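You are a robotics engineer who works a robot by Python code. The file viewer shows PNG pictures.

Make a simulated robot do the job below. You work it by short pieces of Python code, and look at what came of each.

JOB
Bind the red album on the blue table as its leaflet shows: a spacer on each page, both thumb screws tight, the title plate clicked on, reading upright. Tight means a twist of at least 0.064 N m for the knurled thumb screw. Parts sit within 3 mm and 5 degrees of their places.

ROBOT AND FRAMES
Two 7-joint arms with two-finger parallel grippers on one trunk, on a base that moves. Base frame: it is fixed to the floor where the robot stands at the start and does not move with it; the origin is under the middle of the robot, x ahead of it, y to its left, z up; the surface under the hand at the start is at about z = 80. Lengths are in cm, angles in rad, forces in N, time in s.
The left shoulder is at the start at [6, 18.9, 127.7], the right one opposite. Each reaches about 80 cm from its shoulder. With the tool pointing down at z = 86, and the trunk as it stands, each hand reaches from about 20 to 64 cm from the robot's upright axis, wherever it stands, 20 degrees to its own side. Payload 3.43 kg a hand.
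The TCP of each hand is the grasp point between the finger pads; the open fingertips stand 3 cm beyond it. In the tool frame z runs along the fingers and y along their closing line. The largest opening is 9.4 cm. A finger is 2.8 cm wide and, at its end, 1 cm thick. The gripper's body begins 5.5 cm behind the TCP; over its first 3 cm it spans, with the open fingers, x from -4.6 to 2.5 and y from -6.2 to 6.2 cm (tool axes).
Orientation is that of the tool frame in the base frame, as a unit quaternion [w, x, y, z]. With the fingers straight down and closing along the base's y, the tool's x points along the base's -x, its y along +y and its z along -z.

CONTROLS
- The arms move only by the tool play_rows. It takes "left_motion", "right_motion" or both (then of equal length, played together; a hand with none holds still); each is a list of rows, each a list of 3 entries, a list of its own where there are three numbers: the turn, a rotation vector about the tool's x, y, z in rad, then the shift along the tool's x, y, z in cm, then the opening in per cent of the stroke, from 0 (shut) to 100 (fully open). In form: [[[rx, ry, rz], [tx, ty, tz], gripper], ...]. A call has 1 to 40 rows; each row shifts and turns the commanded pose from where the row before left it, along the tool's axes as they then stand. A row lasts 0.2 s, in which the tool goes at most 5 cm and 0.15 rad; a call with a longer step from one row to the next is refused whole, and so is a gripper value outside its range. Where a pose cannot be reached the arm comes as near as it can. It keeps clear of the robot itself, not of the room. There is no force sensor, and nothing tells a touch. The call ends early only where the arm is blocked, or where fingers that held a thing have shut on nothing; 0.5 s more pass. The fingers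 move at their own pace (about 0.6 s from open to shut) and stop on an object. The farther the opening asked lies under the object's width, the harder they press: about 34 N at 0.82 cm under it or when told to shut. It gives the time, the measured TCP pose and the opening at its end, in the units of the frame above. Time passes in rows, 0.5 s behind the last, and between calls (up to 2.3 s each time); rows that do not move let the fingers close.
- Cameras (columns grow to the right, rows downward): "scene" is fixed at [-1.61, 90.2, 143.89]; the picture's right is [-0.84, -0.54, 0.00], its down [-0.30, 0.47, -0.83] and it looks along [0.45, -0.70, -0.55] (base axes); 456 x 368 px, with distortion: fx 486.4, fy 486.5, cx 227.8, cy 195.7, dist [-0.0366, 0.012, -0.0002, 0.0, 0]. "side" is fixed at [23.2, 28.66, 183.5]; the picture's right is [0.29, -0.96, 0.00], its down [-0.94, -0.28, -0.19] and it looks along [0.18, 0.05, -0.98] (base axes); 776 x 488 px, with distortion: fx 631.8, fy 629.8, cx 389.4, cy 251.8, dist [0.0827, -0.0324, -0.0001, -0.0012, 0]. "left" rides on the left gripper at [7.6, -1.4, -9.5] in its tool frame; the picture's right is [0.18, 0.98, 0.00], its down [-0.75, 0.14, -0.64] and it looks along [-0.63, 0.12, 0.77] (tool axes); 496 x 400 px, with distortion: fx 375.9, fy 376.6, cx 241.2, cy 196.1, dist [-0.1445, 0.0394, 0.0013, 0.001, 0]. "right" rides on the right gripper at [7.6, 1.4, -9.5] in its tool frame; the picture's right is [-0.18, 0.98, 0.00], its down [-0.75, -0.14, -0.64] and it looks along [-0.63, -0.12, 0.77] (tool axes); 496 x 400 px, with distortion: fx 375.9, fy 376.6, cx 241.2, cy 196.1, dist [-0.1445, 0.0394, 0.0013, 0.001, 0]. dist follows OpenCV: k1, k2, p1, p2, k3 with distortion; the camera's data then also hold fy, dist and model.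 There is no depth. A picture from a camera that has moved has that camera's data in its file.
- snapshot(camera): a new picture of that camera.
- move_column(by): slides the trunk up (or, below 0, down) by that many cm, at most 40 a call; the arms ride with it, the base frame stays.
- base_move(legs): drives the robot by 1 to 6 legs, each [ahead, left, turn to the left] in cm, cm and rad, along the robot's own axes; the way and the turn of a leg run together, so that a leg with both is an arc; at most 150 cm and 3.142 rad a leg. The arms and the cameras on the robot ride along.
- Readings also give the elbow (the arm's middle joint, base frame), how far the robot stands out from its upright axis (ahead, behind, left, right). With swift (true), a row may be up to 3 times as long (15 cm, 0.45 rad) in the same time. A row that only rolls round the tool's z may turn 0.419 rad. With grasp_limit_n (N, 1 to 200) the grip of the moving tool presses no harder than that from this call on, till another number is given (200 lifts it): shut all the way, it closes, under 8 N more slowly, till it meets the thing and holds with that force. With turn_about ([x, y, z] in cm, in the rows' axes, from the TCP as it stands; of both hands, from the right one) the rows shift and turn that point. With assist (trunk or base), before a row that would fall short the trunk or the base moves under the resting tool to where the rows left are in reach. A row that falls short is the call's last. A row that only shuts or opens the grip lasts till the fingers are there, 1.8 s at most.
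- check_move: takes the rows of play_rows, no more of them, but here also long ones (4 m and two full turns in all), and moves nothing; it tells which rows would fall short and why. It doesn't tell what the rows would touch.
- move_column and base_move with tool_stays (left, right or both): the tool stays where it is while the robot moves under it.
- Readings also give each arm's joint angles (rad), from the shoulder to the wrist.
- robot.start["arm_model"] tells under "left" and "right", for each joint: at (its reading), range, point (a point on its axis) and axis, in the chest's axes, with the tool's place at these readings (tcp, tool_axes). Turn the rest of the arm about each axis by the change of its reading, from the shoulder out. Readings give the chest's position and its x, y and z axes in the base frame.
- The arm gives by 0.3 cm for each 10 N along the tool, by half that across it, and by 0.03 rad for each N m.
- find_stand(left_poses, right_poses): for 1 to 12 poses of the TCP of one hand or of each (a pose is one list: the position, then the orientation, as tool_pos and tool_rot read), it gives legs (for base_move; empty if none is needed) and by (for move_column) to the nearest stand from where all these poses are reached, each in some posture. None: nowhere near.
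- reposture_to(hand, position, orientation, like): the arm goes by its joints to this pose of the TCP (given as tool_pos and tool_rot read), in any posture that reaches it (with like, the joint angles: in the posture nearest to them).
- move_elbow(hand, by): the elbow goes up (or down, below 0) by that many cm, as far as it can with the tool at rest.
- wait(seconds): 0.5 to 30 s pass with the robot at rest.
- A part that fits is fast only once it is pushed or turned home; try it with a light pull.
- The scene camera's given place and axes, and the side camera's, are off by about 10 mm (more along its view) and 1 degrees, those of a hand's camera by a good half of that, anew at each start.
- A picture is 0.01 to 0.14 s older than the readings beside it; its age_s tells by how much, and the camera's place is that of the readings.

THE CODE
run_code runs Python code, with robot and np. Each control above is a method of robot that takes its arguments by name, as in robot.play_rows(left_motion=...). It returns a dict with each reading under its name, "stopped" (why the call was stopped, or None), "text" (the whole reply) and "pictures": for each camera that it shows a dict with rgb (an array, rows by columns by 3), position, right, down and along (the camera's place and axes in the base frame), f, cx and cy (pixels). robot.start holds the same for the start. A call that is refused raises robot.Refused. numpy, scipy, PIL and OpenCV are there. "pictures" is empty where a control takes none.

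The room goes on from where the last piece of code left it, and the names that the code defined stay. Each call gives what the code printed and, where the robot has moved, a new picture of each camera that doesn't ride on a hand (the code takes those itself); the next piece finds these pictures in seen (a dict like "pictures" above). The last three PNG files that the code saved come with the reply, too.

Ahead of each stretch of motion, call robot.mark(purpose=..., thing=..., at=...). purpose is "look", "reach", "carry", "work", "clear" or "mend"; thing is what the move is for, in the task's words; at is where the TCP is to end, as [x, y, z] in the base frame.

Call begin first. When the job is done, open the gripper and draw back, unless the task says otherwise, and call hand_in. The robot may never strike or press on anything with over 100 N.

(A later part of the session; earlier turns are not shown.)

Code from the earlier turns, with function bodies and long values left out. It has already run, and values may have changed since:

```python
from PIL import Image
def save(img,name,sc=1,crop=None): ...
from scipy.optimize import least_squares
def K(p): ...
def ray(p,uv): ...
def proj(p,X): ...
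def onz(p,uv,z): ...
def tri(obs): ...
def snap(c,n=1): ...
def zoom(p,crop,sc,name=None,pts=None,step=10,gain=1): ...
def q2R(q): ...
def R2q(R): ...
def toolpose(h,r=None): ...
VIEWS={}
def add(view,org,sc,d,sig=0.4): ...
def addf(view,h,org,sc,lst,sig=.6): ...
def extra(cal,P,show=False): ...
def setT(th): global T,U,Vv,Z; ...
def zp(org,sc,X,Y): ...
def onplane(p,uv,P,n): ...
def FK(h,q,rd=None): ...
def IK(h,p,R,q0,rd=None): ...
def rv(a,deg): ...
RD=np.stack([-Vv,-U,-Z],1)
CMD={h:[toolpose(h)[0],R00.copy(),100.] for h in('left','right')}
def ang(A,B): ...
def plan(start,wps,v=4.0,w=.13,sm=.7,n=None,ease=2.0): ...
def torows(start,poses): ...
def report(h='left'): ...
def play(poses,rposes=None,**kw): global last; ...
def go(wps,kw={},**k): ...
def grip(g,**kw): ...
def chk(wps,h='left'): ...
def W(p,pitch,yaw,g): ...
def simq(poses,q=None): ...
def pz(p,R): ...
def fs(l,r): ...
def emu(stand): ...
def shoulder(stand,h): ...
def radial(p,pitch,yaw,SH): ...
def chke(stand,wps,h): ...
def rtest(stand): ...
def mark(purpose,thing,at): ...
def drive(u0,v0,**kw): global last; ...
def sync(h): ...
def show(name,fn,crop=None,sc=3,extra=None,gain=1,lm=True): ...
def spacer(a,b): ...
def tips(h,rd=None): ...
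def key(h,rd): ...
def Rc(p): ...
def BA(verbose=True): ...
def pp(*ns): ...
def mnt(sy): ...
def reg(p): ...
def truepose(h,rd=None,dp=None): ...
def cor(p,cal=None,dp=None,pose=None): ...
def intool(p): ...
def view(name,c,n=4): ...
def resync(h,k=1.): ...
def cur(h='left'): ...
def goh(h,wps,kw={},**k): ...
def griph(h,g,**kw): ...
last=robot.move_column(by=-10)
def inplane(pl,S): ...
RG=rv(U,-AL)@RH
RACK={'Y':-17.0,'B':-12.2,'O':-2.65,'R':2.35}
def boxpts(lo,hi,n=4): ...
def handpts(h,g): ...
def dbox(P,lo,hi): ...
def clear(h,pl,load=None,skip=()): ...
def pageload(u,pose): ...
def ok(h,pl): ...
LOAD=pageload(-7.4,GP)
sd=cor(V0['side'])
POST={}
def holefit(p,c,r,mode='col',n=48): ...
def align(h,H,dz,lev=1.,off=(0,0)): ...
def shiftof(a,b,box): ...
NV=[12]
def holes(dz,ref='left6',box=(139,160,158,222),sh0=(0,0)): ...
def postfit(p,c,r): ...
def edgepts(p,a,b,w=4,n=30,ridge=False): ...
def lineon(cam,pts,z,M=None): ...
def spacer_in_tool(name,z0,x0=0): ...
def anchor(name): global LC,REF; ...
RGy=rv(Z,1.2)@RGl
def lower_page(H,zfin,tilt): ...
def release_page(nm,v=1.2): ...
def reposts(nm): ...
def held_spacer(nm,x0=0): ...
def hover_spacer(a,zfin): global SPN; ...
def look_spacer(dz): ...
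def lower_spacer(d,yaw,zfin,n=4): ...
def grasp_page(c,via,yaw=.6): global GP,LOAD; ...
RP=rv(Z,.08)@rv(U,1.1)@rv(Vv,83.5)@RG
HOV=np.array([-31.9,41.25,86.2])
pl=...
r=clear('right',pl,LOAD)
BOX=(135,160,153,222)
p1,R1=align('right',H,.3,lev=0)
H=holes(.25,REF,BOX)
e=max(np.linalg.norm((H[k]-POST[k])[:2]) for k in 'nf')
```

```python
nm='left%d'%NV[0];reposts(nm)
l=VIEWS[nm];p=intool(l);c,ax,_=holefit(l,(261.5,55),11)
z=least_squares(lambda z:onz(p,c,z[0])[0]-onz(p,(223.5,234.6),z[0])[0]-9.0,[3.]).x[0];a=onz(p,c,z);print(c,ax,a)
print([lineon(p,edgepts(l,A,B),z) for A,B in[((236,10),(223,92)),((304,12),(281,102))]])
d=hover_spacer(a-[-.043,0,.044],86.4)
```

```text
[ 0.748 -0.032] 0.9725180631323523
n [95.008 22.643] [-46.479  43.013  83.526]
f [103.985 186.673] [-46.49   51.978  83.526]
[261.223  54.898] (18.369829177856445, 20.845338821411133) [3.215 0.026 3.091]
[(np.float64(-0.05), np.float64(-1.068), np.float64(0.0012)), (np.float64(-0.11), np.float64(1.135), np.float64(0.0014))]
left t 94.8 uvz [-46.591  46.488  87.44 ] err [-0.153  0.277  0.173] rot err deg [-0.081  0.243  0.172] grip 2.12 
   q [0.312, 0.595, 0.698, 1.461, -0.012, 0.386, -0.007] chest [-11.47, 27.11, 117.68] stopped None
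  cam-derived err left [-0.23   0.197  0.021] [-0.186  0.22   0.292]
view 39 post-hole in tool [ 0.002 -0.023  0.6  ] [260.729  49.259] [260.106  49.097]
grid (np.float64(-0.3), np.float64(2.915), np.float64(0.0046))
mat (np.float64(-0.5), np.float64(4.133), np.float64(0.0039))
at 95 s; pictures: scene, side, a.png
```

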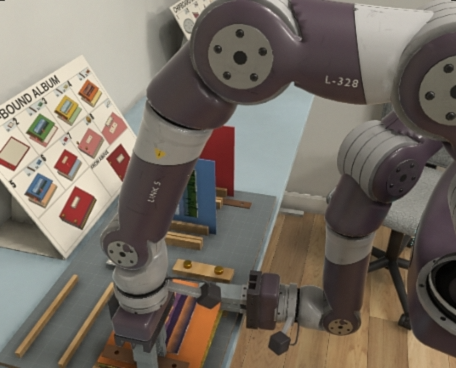

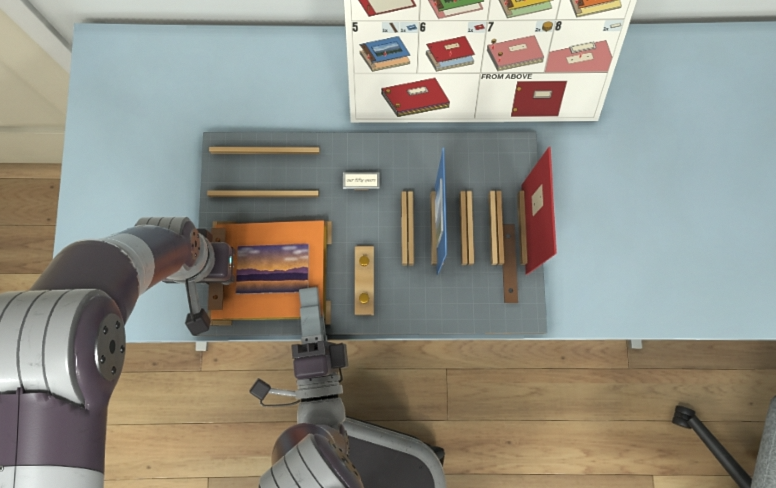

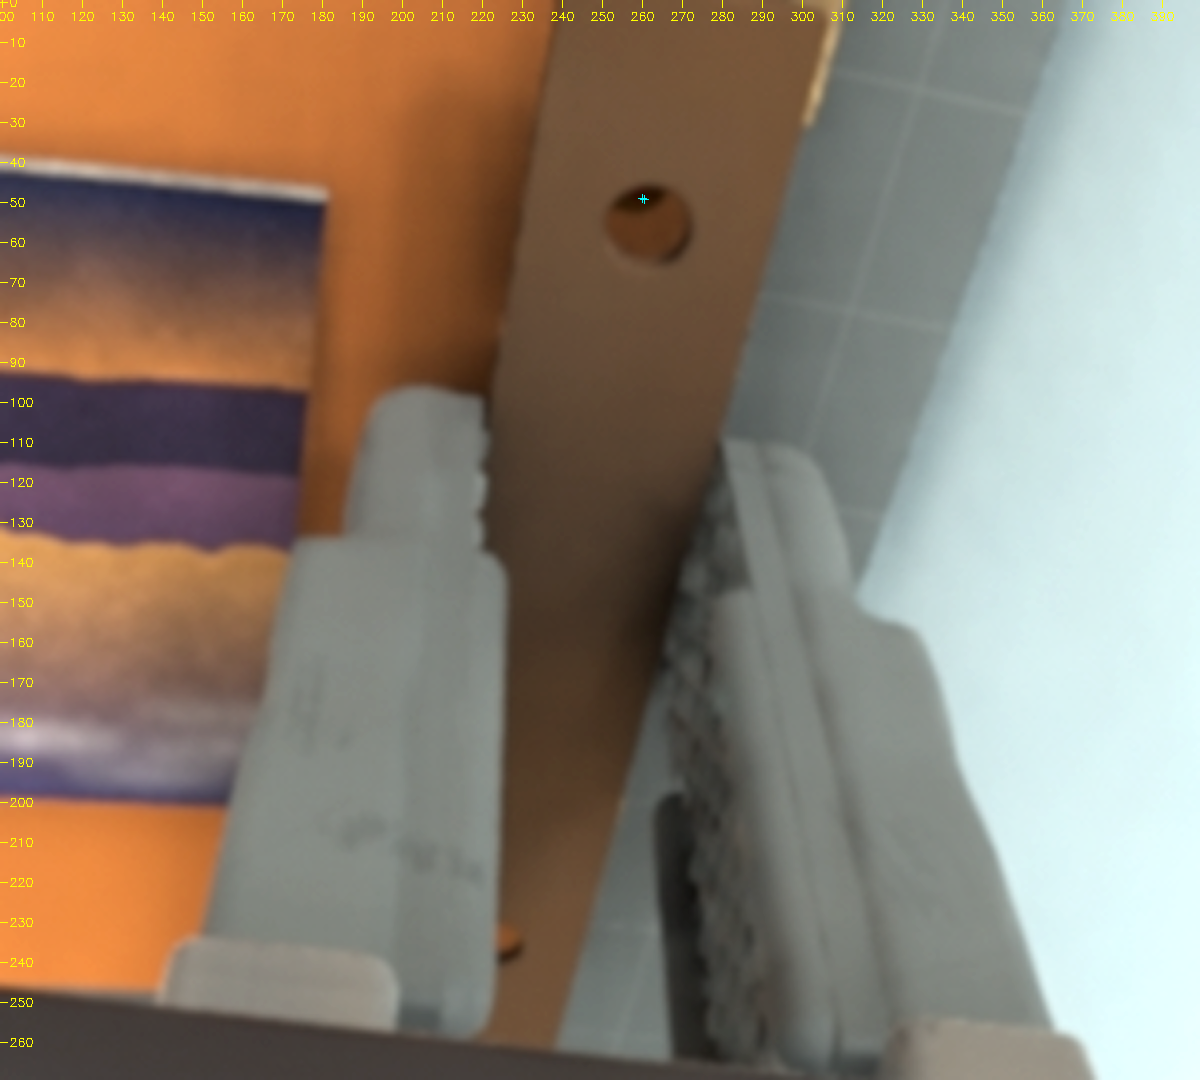

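```python
R1=rv(Z,-.3)@CMD['left'][1]
go([(cur()+(R1@np.array([.13,-.14,.28]))@T,R1,0)],n=2)
d=look_spacer(.45)
```

```text
left t 95.6 uvz [-46.451  46.081  87.06 ] err [-0.153  0.     0.073] rot err deg [-0.097  0.13  -0.112] grip 2.12 
   q [0.311, 0.6, 0.705, 1.461, -0.007, 0.374, -0.017] chest [-11.49, 27.1, 117.68] stopped None
  cam-derived err left [-0.192  0.174  0.078] [-0.156 -0.028  0.066]
view 40 post-hole in tool [-0.157  0.056  0.45 ] [260.953  50.647] [261.59   55.116]
grid (np.float64(0.11), np.float64(3.108), np.float64(0.0037))
mat (np.float64(-0.11), np.float64(4.349), np.float64(0.0067))
at 96 s; pictures: scene, side, a.png
```

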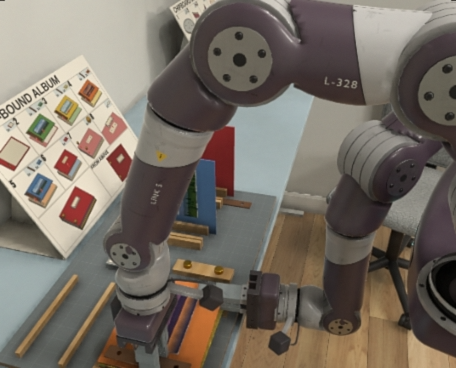

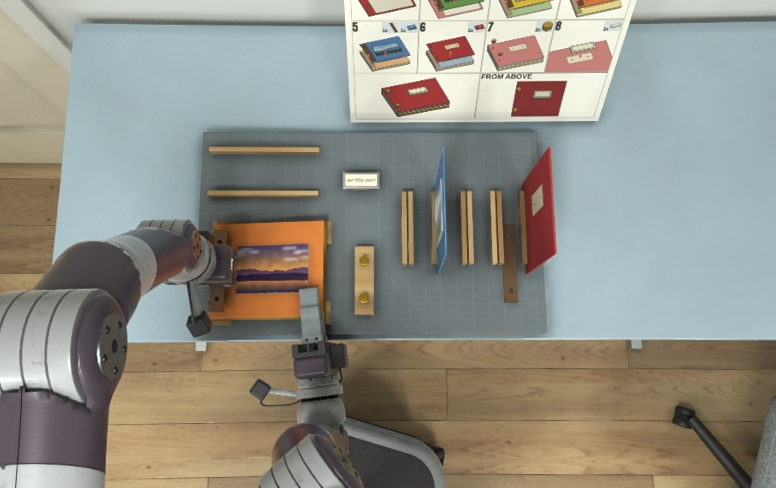

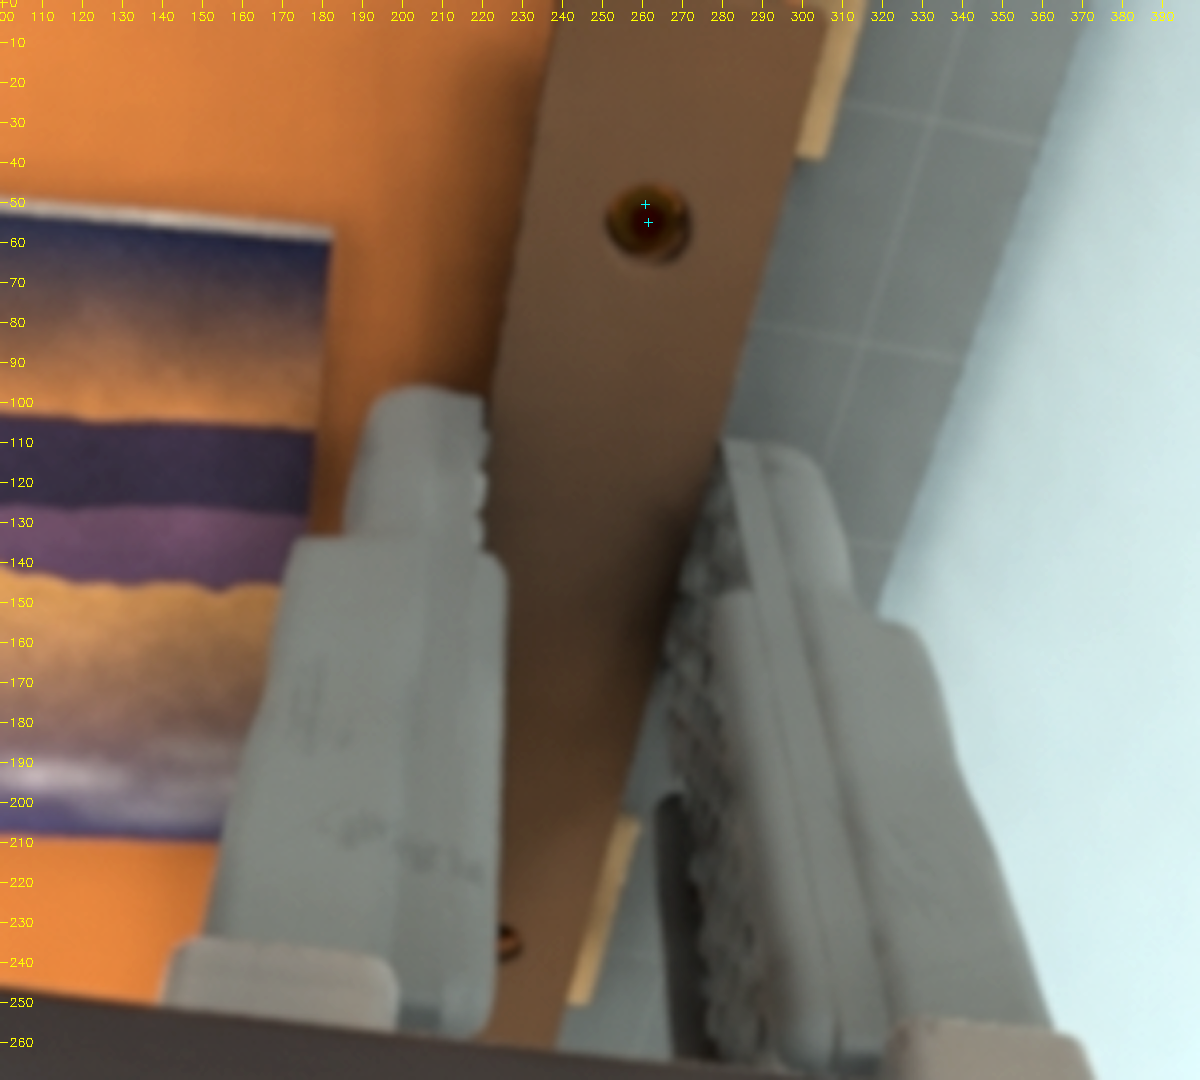

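```python
rows=[]
for nm in('left37','left39','left40'):
    if nm in VIEWS:
        l=VIEWS[nm];rows.append(np.vstack([zoom(l,(242,36,282,74),11,gain=2.5),zoom(l,(210,215,250,255),11,gain=2.5)]));print(nm,holefit(l,(261.3,55),11)[:2])
Image.fromarray(np.hstack(rows)).save('a.png')
# block corners as landmarks
B1=onz(cor(VIEWS['left32']),zp((0,0),4,577,853),81.22);B2=onz(cor(VIEWS['left32']),zp((0,0),4,606,42),81.22);print(B1@T,B2@T)
p=intool(VIEWS['left40'])
for z in(5.6,5.8,6.0):
    A=onz(p,zp((100,0),4,589,1006),z);B=onz(p,zp((100,0),4,824,160),z);print(z,A,B,B[0]-A[0],(B1-B2)@Vv,'post n x',B[0]-(POST['n']-B2)@Vv,'dz',z-(83.526-81.22)-SPN[2])
print(SPN)
```

```text
left39 (array([262.136,  55.867]), (20.350255966186523, 22.299747467041016))
left40 (array([262.225,  55.703]), (18.401119232177734, 22.214603424072266))
[-48.384  55.855  81.22 ] [-48.444  42.797  81.22 ]
5.6 [-9.592  2.007  5.6  ] [3.333 1.983 5.6  ] 12.925937138384503 13.057691518713382 post n x 3.1178163464011055 dz 0.2030292742662585
5.8 [-9.816  2.054  5.8  ] [3.279 2.029 5.8  ] 13.094439076011064 13.057691518713382 post n x 3.0632315200484914 dz 0.4030292742662587
6.0 [-10.039   2.101   6.   ] [3.224 2.076 6.   ] 13.262941013637622 13.057691518713382 post n x 3.0086466936958773 dz 0.6030292742662589
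[3.215 0.041 3.091]
at 96 s; pictures: a.png
```

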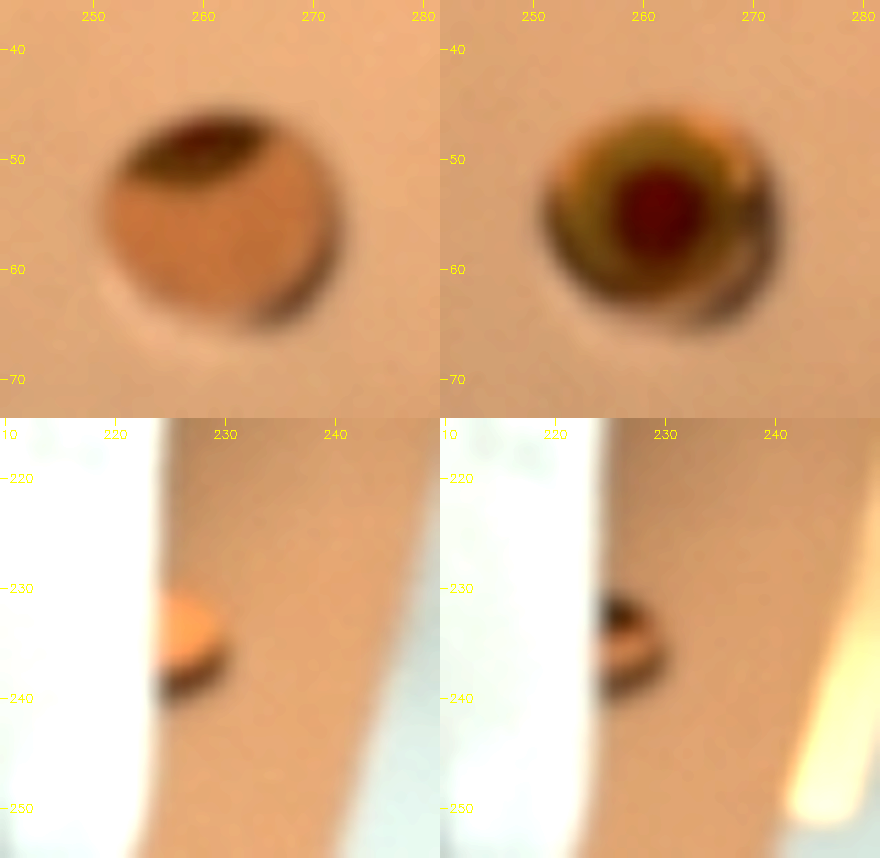

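```python
go([(cur()+(R1@np.array([-.11,.04,.08]))@T,R1,0)],n=1)
d=look_spacer(.28)
l=VIEWS['left%d'%NV[0]];Image.fromarray(np.vstack([zoom(l,(242,36,282,74),11,gain=2.5),zoom(l,(210,215,250,255),11,gain=2.5)])).save('a.png')
```

```text
left t 96.1 uvz [-46.467  46.096  87.05 ] err [-0.13  -0.094  0.143] rot err deg [-0.097  0.13  -0.112] grip 2.12 
   q [0.311, 0.602, 0.705, 1.461, -0.007, 0.374, -0.017] chest [-11.49, 27.1, 117.68] stopped None
  cam-derived err left [-0.181  0.072  0.148] [-0.154 -0.029  0.065]
view 41 post-hole in tool [-0.083  0.02   0.28 ] [261.211  52.253] [261.267  54.604]
grid (np.float64(0.06), np.float64(3.044), np.float64(0.0038))
mat (np.float64(-0.1), np.float64(4.271), np.float64(0.0087))
at 96 s; pictures: scene, side, a.png
```

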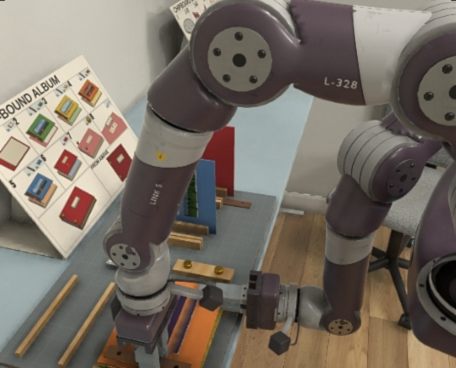

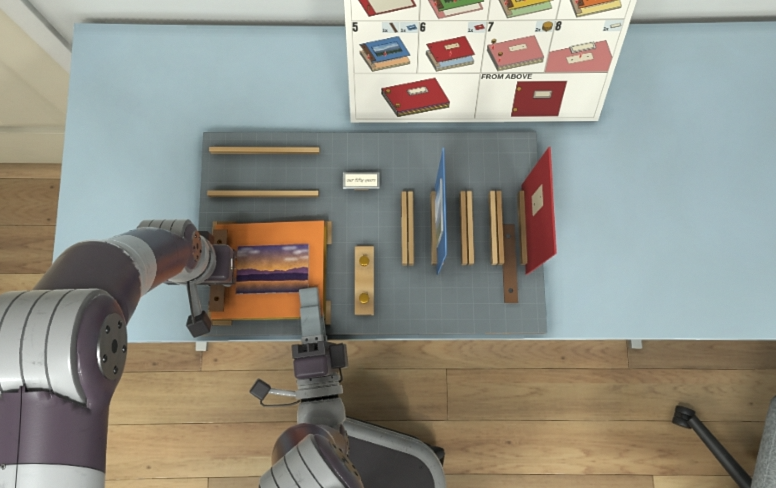

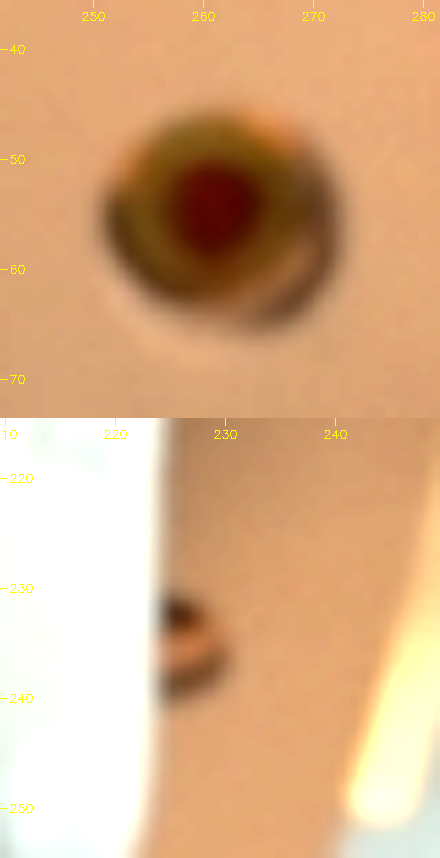

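```python
go([(cur()+(R1@np.array([-.05,0,.1]))@T,R1,0),(cur()+(R1@np.array([-.05,0,.5]))@T,R1,0)],n=3,v=.2,sm=0)
d=look_spacer(-.2)
```

```text
left t 97.0 uvz [-46.448  46.372  86.48 ] err [-0.11   0.132  0.073] rot err deg [-0.097  0.13  -0.112] grip 2.12 
   q [0.307, 0.621, 0.703, 1.447, -0.01, 0.37, -0.01] chest [-11.49, 27.13, 117.68] stopped None
  cam-derived err left [-0.061  0.087  0.026] [-0.19   0.072  0.006]
view 42 post-hole in tool [ 0.053  0.057 -0.2  ] [261.969  56.977] [263.933  55.78 ]
grid (np.float64(0.1), np.float64(3.128), np.float64(0.0038))
mat (np.float64(-0.13), np.float64(4.354), np.float64(0.0069))
at 97 s; pictures: scene, side, a.png
```

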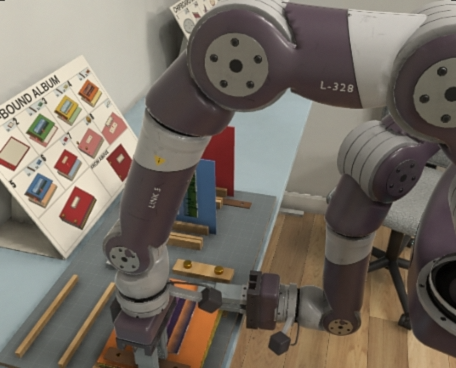

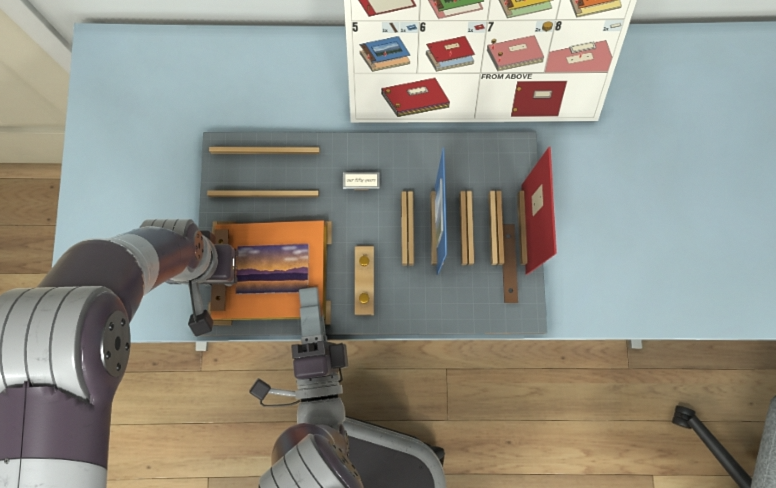

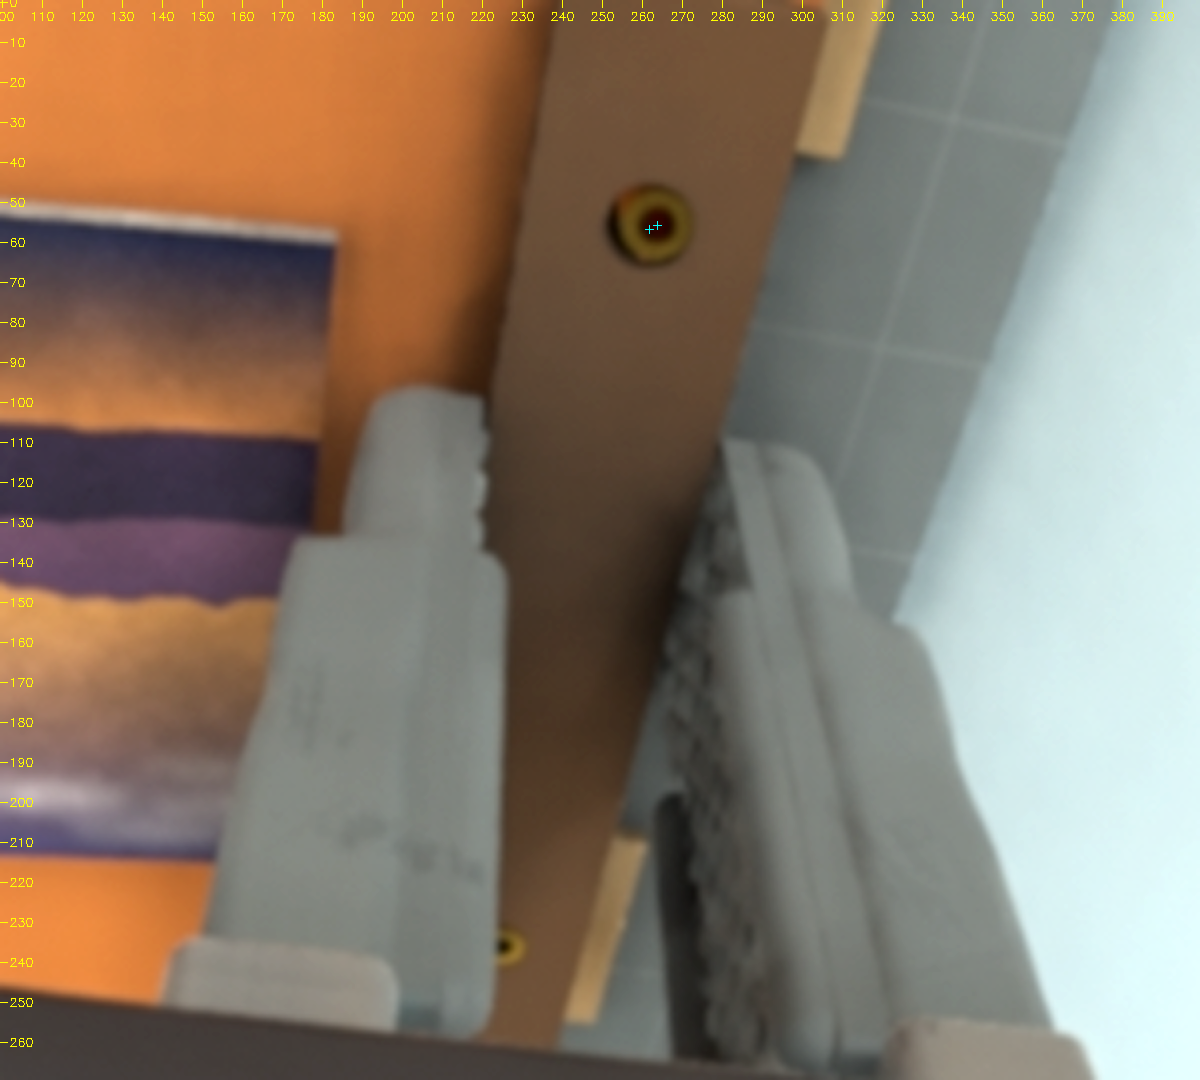

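```python
nm=release_page('orange page')
```

```text
every row is in reach
right t 99.1 uvz [-27.523  40.898  84.75 ] err [-0.023  0.057  0.25 ] rot err deg [-0.302  0.099 -0.132] grip 1.36 
   q [-0.883, 1.335, 0.644, 1.304, 0.489, -1.702, 1.52] chest [-11.48, 27.11, 117.68] stopped None
  cam-derived err left [-0.063  0.089  0.028] [-0.176  0.107 -0.005]
  cam-derived err right [-0.078  0.009  0.203] [-0.193  0.186 -0.061]
at 99 s; pictures: scene, side, a.png, b.png
```

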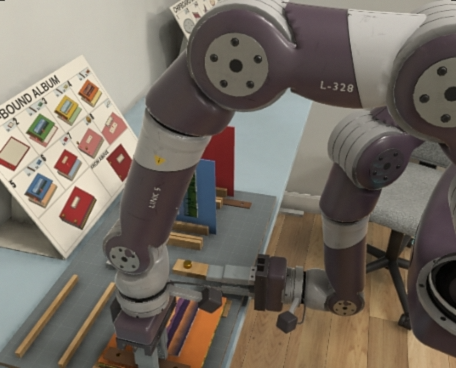

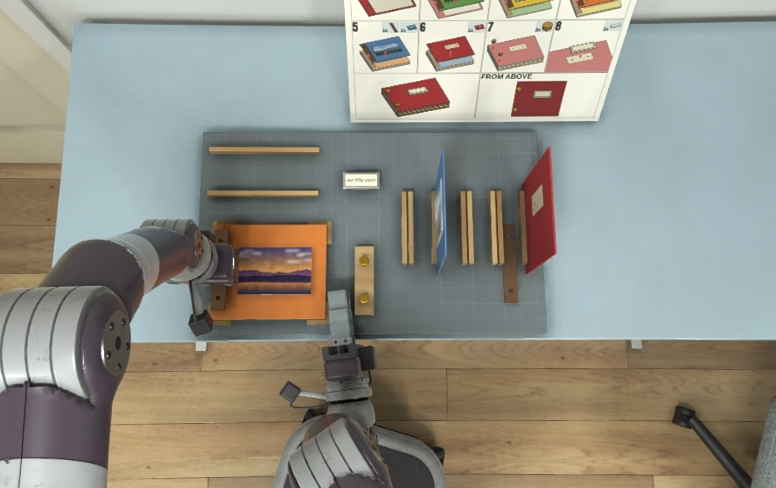

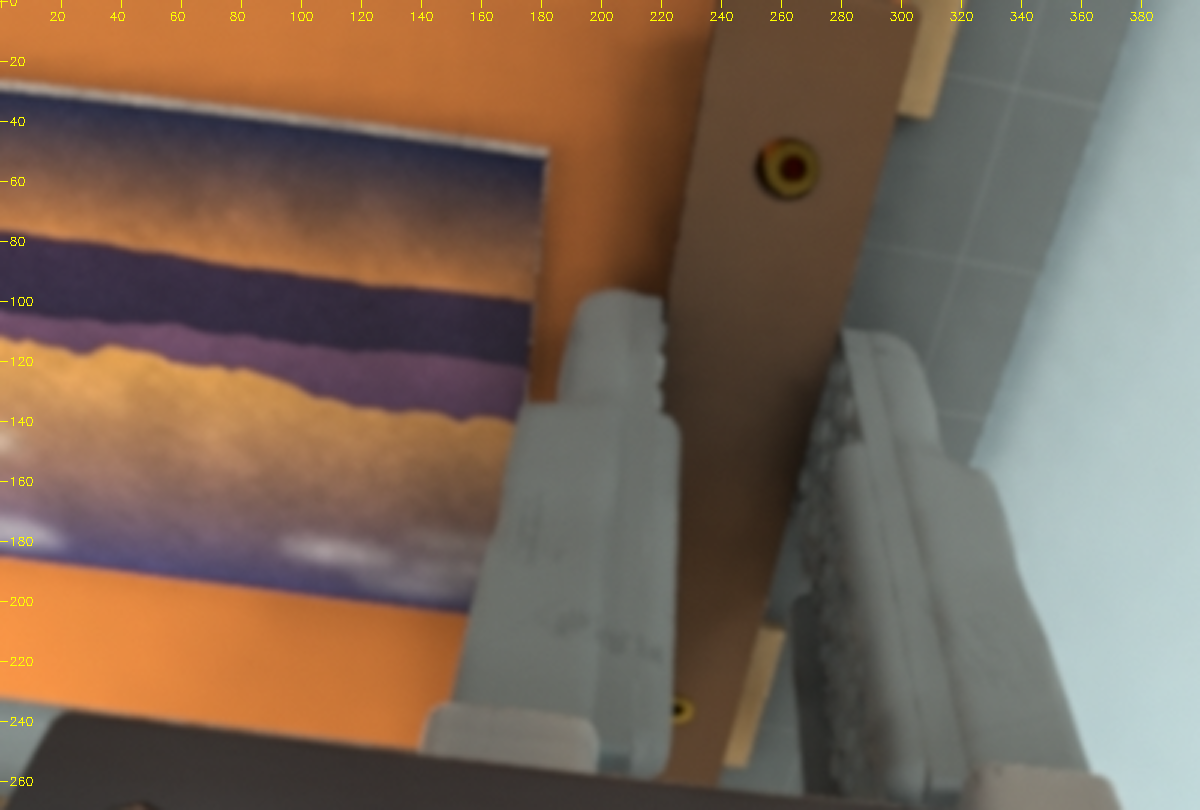

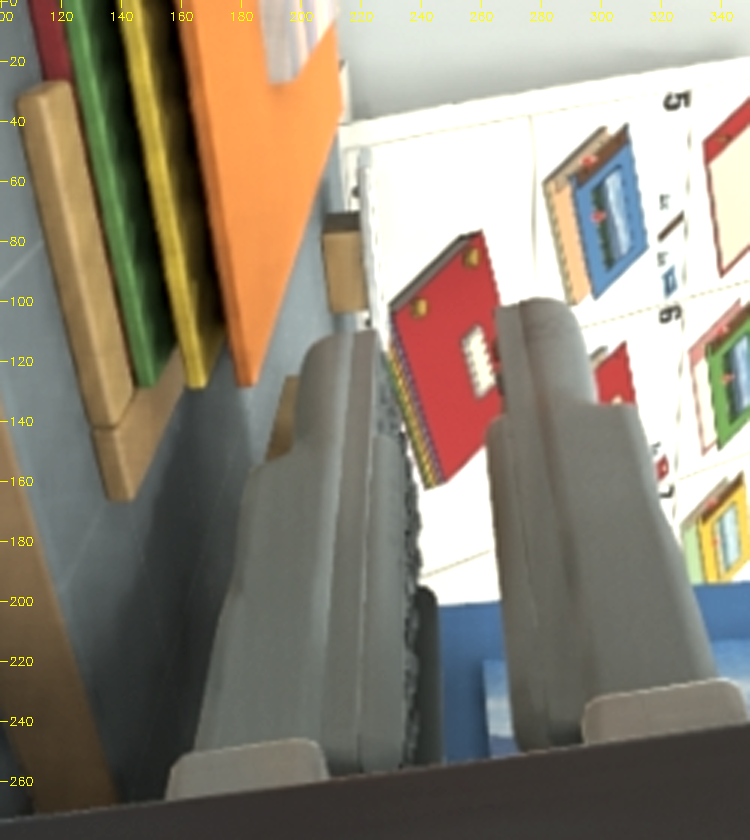

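```python
p1=cur()+[-.03,-.03,-.7];R1=CMD['left'][1]
mark('carry','spacer',p1)
pl=plan(CMD['left'],[(p1,R1,0)],n=2);pl+=[pl[-1],[pl[-1][0],pl[-1][1],30]]
play(pl)
view('left44','left');show('left44','a.png',(100,0,400,270),3,None,1.4,lm=False);NV[0]=44
print(last['robot x, y, heading'],np.array(last['robot x, y, heading'])@T);pp('D1','Rtn','Rbn')
for stand in [(-23,-3.5,-16.3,0),(-23,-3.5,-16.3,-3),(-22,-5,-16.3,0),(-21,-6,-16.3,0),(-25,-6,-25,0)]:
    Ls=shoulder(stand,'left');print(stand,[round(float(np.linalg.norm(Ls[:2]-x)),1) for x in([-.3,43.7],[-24.3,62.4])])
    chke(stand,[((-27,42,98),RP,0),((-31.9,41.2,86.2),RP,0),((-31.9,41.2,85),RP,0),((-27.5,40.5,85),RP,0)],'right')
```

```text
left t 100.2 uvz [-46.408  46.329  85.67 ] err [-0.041  0.118 -0.037] rot err deg [ 0.113 -0.017 -0.112] grip 2.85 
   q [0.309, 0.641, 0.71, 1.436, -0.009, 0.353, -0.014] chest [-11.48, 27.08, 117.68] stopped None
  cam-derived err left [-0.01   0.032 -0.094] [-0.091  0.164  0.06 ]
[-11.4, 27.15, 0.005] [-29.275  -3.168   0.005]
D1 [-0.326 44.311 81.209]
Rtn [ 2.316 46.92  98.657]
Rbn [ 2.323 46.871 81.018]
(-23, -3.5, -16.3, 0) [53.2, 56.8]
right hand would fall short: row 3 (row 3: the arm would meet the robot's body; short by 0.7 cm and 0.0 rad; another posture of the arm reaches the last pose; with assist the robot looks for a place from which the rows are in reach)
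(-23, -3.5, -16.3, -3) [53.2, 56.8]
every row is in reach
(-22, -5, -16.3, 0) [53.5, 58.0]
right hand would fall short: row 3 (row 3: the arm would meet the robot's body; short by 1.0 cm and 0.0 rad; another posture of the arm reaches the last pose; with assist the robot looks for a place from which the rows are in reach)
(-21, -6, -16.3, 0) [53.5, 58.7]
right hand would fall short: row 3 (row 3: the arm would meet the robot's body; short by 1.4 cm and 0.0 rad; another posture of the arm reaches the last pose; with assist the robot looks for a place from which the rows are in reach)
(-25, -6, -25, 0) [53.4, 57.0]
right hand would fall short: row 3 (row 3: the arm would meet the robot's body; short by 1.2 cm and 0.0 rad; another posture of the arm reaches the last pose; with assist the robot looks for a place from which the rows are in reach)
at 100 s; pictures: scene, side, a.png
```

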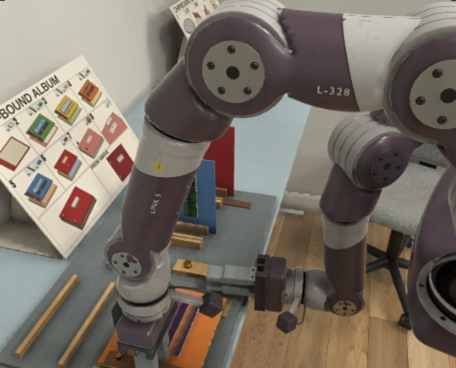

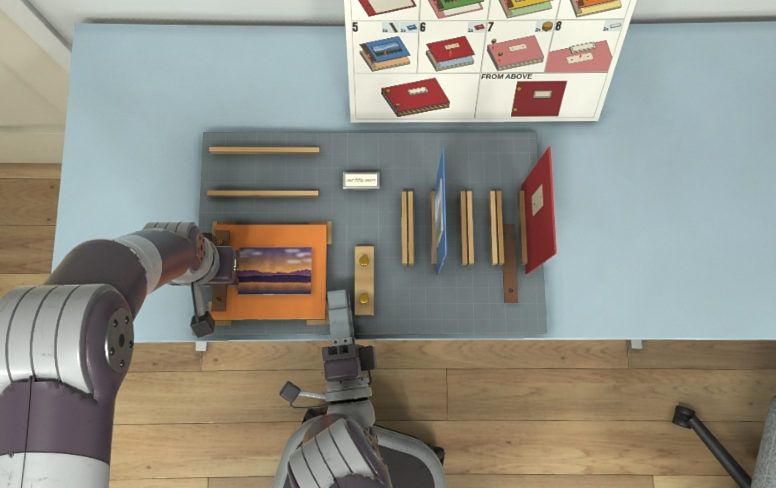

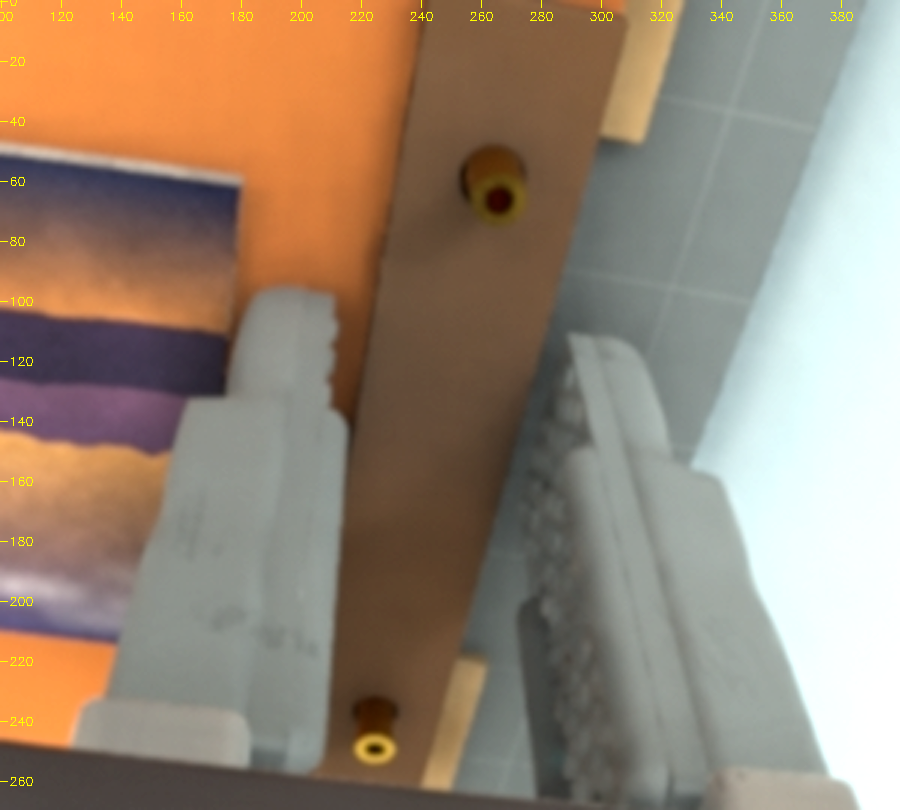

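```python
pr=plan(CMD['right'],[((-27,39.2,89),rv(Vv,70)@RG,16),((7,36,96),rv(Z,-12)@RG,24)],v=3.8)
r=clear('right',pr);ok('right',pr)
mark('clear','orange page',(7,36,96))
play(None,pr)
pl=plan(CMD['left'],[(cur()+[0,0,4],R1,30),((-13,38,89),RD,34)],v=3.8)
r=clear('left',pl);ok('left',pl)
mark('reach','spacer',(-.3,43.7,84.2))
play(pl)
x0=np.array(last['robot x, y, heading'])
drive(-22.3,-2.8)
def rode(x0):
    x1=np.array(last['robot x, y, heading']);d=np.array([*(x1-x0)[:2],0]);print('rode',d@T,x1[2]-x0[2])
    for h in CMD: CMD[h]=[CMD[h][0]+d,CMD[h][1],CMD[h][2]];report(h)
rode(x0)
view('left45','left');show('left45','a.png',(0,0,496,280),3,None,1.3);view('right45','right');NV[0]=45
```

```text
14 {'B': (5.57, 6), 'R': (6.83, 11), 'table': (0.88, 0), 'mat': (1.55, 0), 'screws': (0.58, 0), 'plate': (16.93, 0), 'other': (9.47, 1)}
every row is in reach
right t 103.5 uvz [ 7.152 35.997 96.13 ] err [ 0.152 -0.003  0.13 ] rot err deg [ 0.055 -0.094  0.112] grip 2.26 
   q [0.283, 0.824, 0.745, 1.888, -0.367, -1.763, -0.113] chest [-11.32, 26.81, 117.73] stopped None
13 {'B': (3.79, 11), 'R': (11.93, 12), 'table': (2.58, 0), 'mat': (1.98, 0), 'screws': (3.04, 9), 'plate': (17.38, 5), 'other': (9.89, 12)}
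every row is in reach
left t 107.2 uvz [-13.284  38.187  89.14 ] err [-0.284  0.187  0.14 ] rot err deg [ 0.017  0.113 -0.162] grip 3.15 
   q [-0.527, 0.716, 0.586, 1.267, -0.003, 0.569, 0.817] chest [-11.41, 26.85, 117.75] stopped None
time_s: 108.8
left_tool_pos: [35.13, 16.97, 89.05]
left_tool_rot: [0.0, -0.143, 0.99, 0.001]
left_grip_width: 3.15
left_joint angles: [-0.527, 0.714, 0.588, 1.269, -0.003, 0.567, 0.817]
left_elbow: [19.64, 25.61, 130.86]
right_tool_pos: [38.79, -3.37, 96.05]
right_tool_rot: [0.669, -0.03, 0.742, 0.027]
right_grip_width: 2.26
right_joint angles: [0.283, 0.822, 0.745, 1.89, -0.367, -1.763, -0.112]
right_elbow: [23.46, -6.1, 125.11]
trunk travel left (down, up): [-75.0, 24.0]
robot x, y, heading: [-9.21, 20.18, 0.003]
stands out: [51.3, 25.8, 27.8, 32.4]
chest position: [-9.12, 20.05, 117.66]
chest axes: [[1.0, 0.0014, -0.0018], [-0.0014, 1.0, 0.0007], [0.0018, -0.0007, 1.0]]
rode [7.305 0.107 0.   ] -0.002
left t 108.8 uvz [-6.227 38.514 89.05 ] err [-0.532  0.407  0.05 ] rot err deg [ 0.017  0.113 -0.162] grip 3.15 
   q [-0.527, 0.714, 0.588, 1.269, -0.003, 0.567, 0.817] chest [-9.12, 20.05, 117.66] stopped None
right t 108.8 uvz [14.311 36.211 96.05 ] err [0.006 0.103 0.05 ] rot err deg [ 0.074 -0.02   0.027] grip 2.26 
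   q [0.283, 0.822, 0.745, 1.89, -0.367, -1.763, -0.112] chest [-9.12, 20.05, 117.66] stopped None
  cam-derived err left [-0.591  0.499  0.109] [-0.066  0.082 -0.063]
  cam-derived err right [-0.174  0.168  0.051] [-0.164  0.244  0.04 ]
at 109 s; pictures: scene, side, a.png
```

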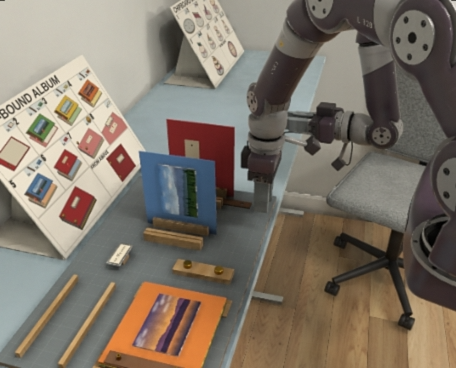

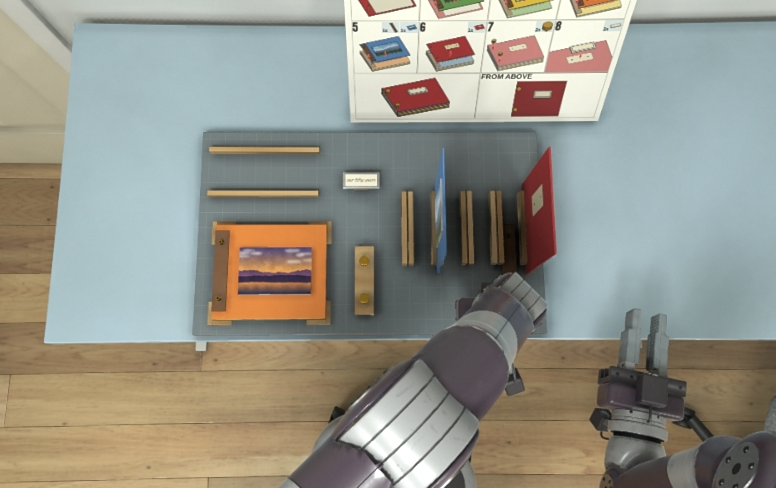

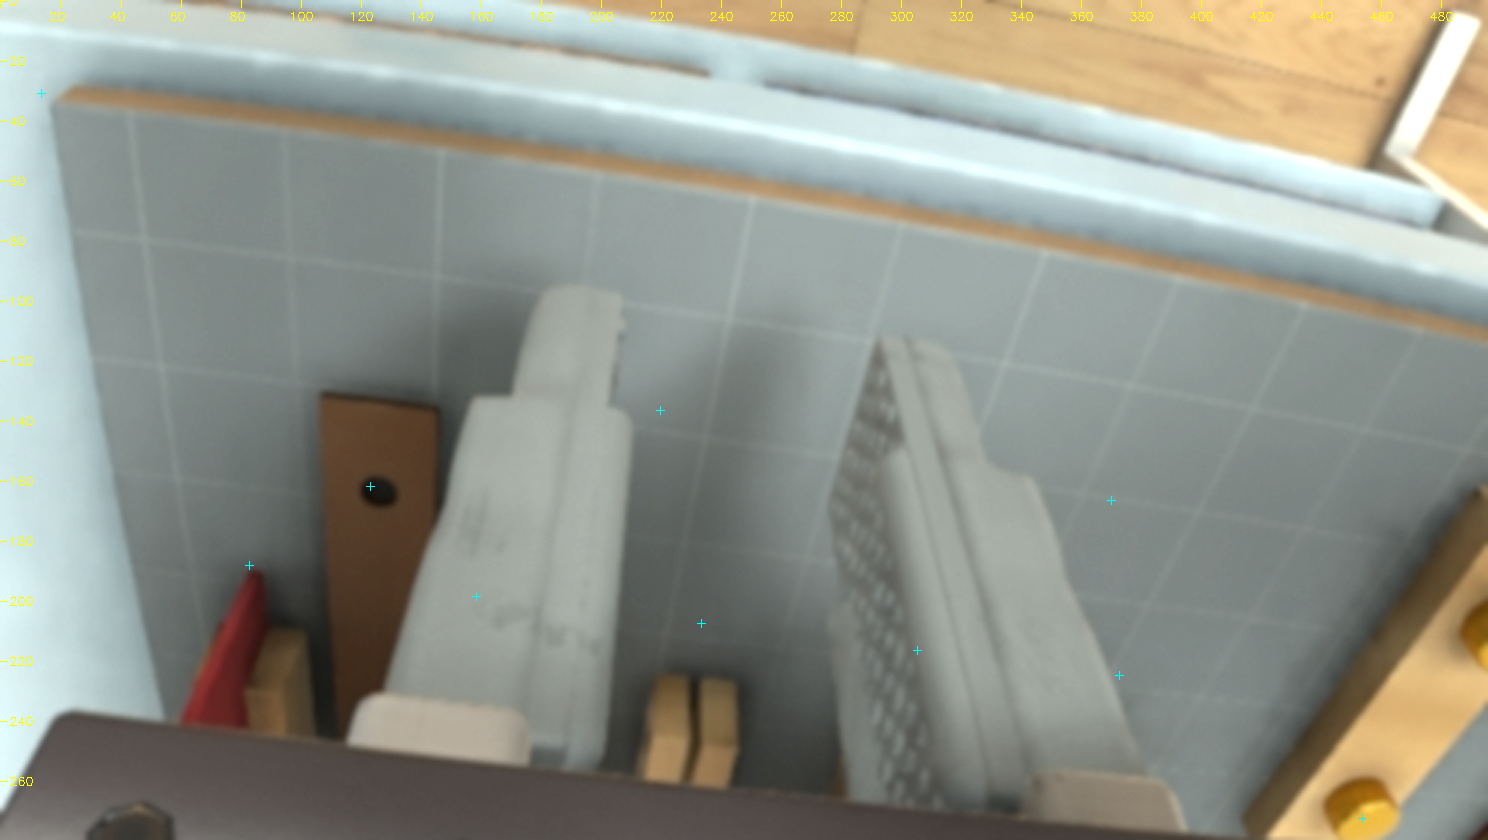

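```python
CMD['left'][0]=CMD['left'][0]+T@np.array([-.42,.33,.05])
s_=VIEWS['side36'];Ds=[onz(sd,holefit(s_,proj(sd,T@np.array([-.3,v,81.2]))[0],2.3)[0],81.2)@T for v in(44.3,53.3)];print(Ds)
yD=np.degrees(np.arctan2(Ds[0][0]-Ds[1][0],9));print(yD);RDd=rv(Z,yD)@RD
pl=plan(CMD['left'],[((-.6,40.3,86.6),RDd,34),((-.33,43.45,85.3),RDd,34)],v=2.5,sm=.5)
r=clear('left',pl);ok('left',pl)
assert r['R'][0]>.3 and abs(yD)<2
play(pl)
view('left46','left');show('left46','a.png',(60,0,400,280),4,None,1.4,lm=False);NV[0]=46
zoom(view('scene46','scene'),(200,100,300,230),7,'b.png',gain=1.4)
```

```text
[array([-0.332, 44.325, 81.2  ]), array([-0.588, 53.257, 81.2  ])]
1.6332846614761927
6 {'B': (5.69, 0), 'R': (0.33, 5), 'table': (1.8, 5), 'mat': (1.2, 5), 'screws': (13.85, 0), 'plate': (23.67, 5), 'other': (5.26, 3)}
every row is in reach
left t 110.5 uvz [-0.419 43.398 85.28 ] err [-0.089 -0.052 -0.02 ] rot err deg [0.257 0.197 0.183] grip 3.15 
   q [-0.534, 1.101, 0.379, 0.881, -0.007, 0.778, 0.859] chest [-9.1, 20.02, 117.66] stopped None
  cam-derived err left [-0.066  0.085  0.068] [0.096 0.136 0.235]
at 110 s; pictures: scene, side, a.png, b.png
```

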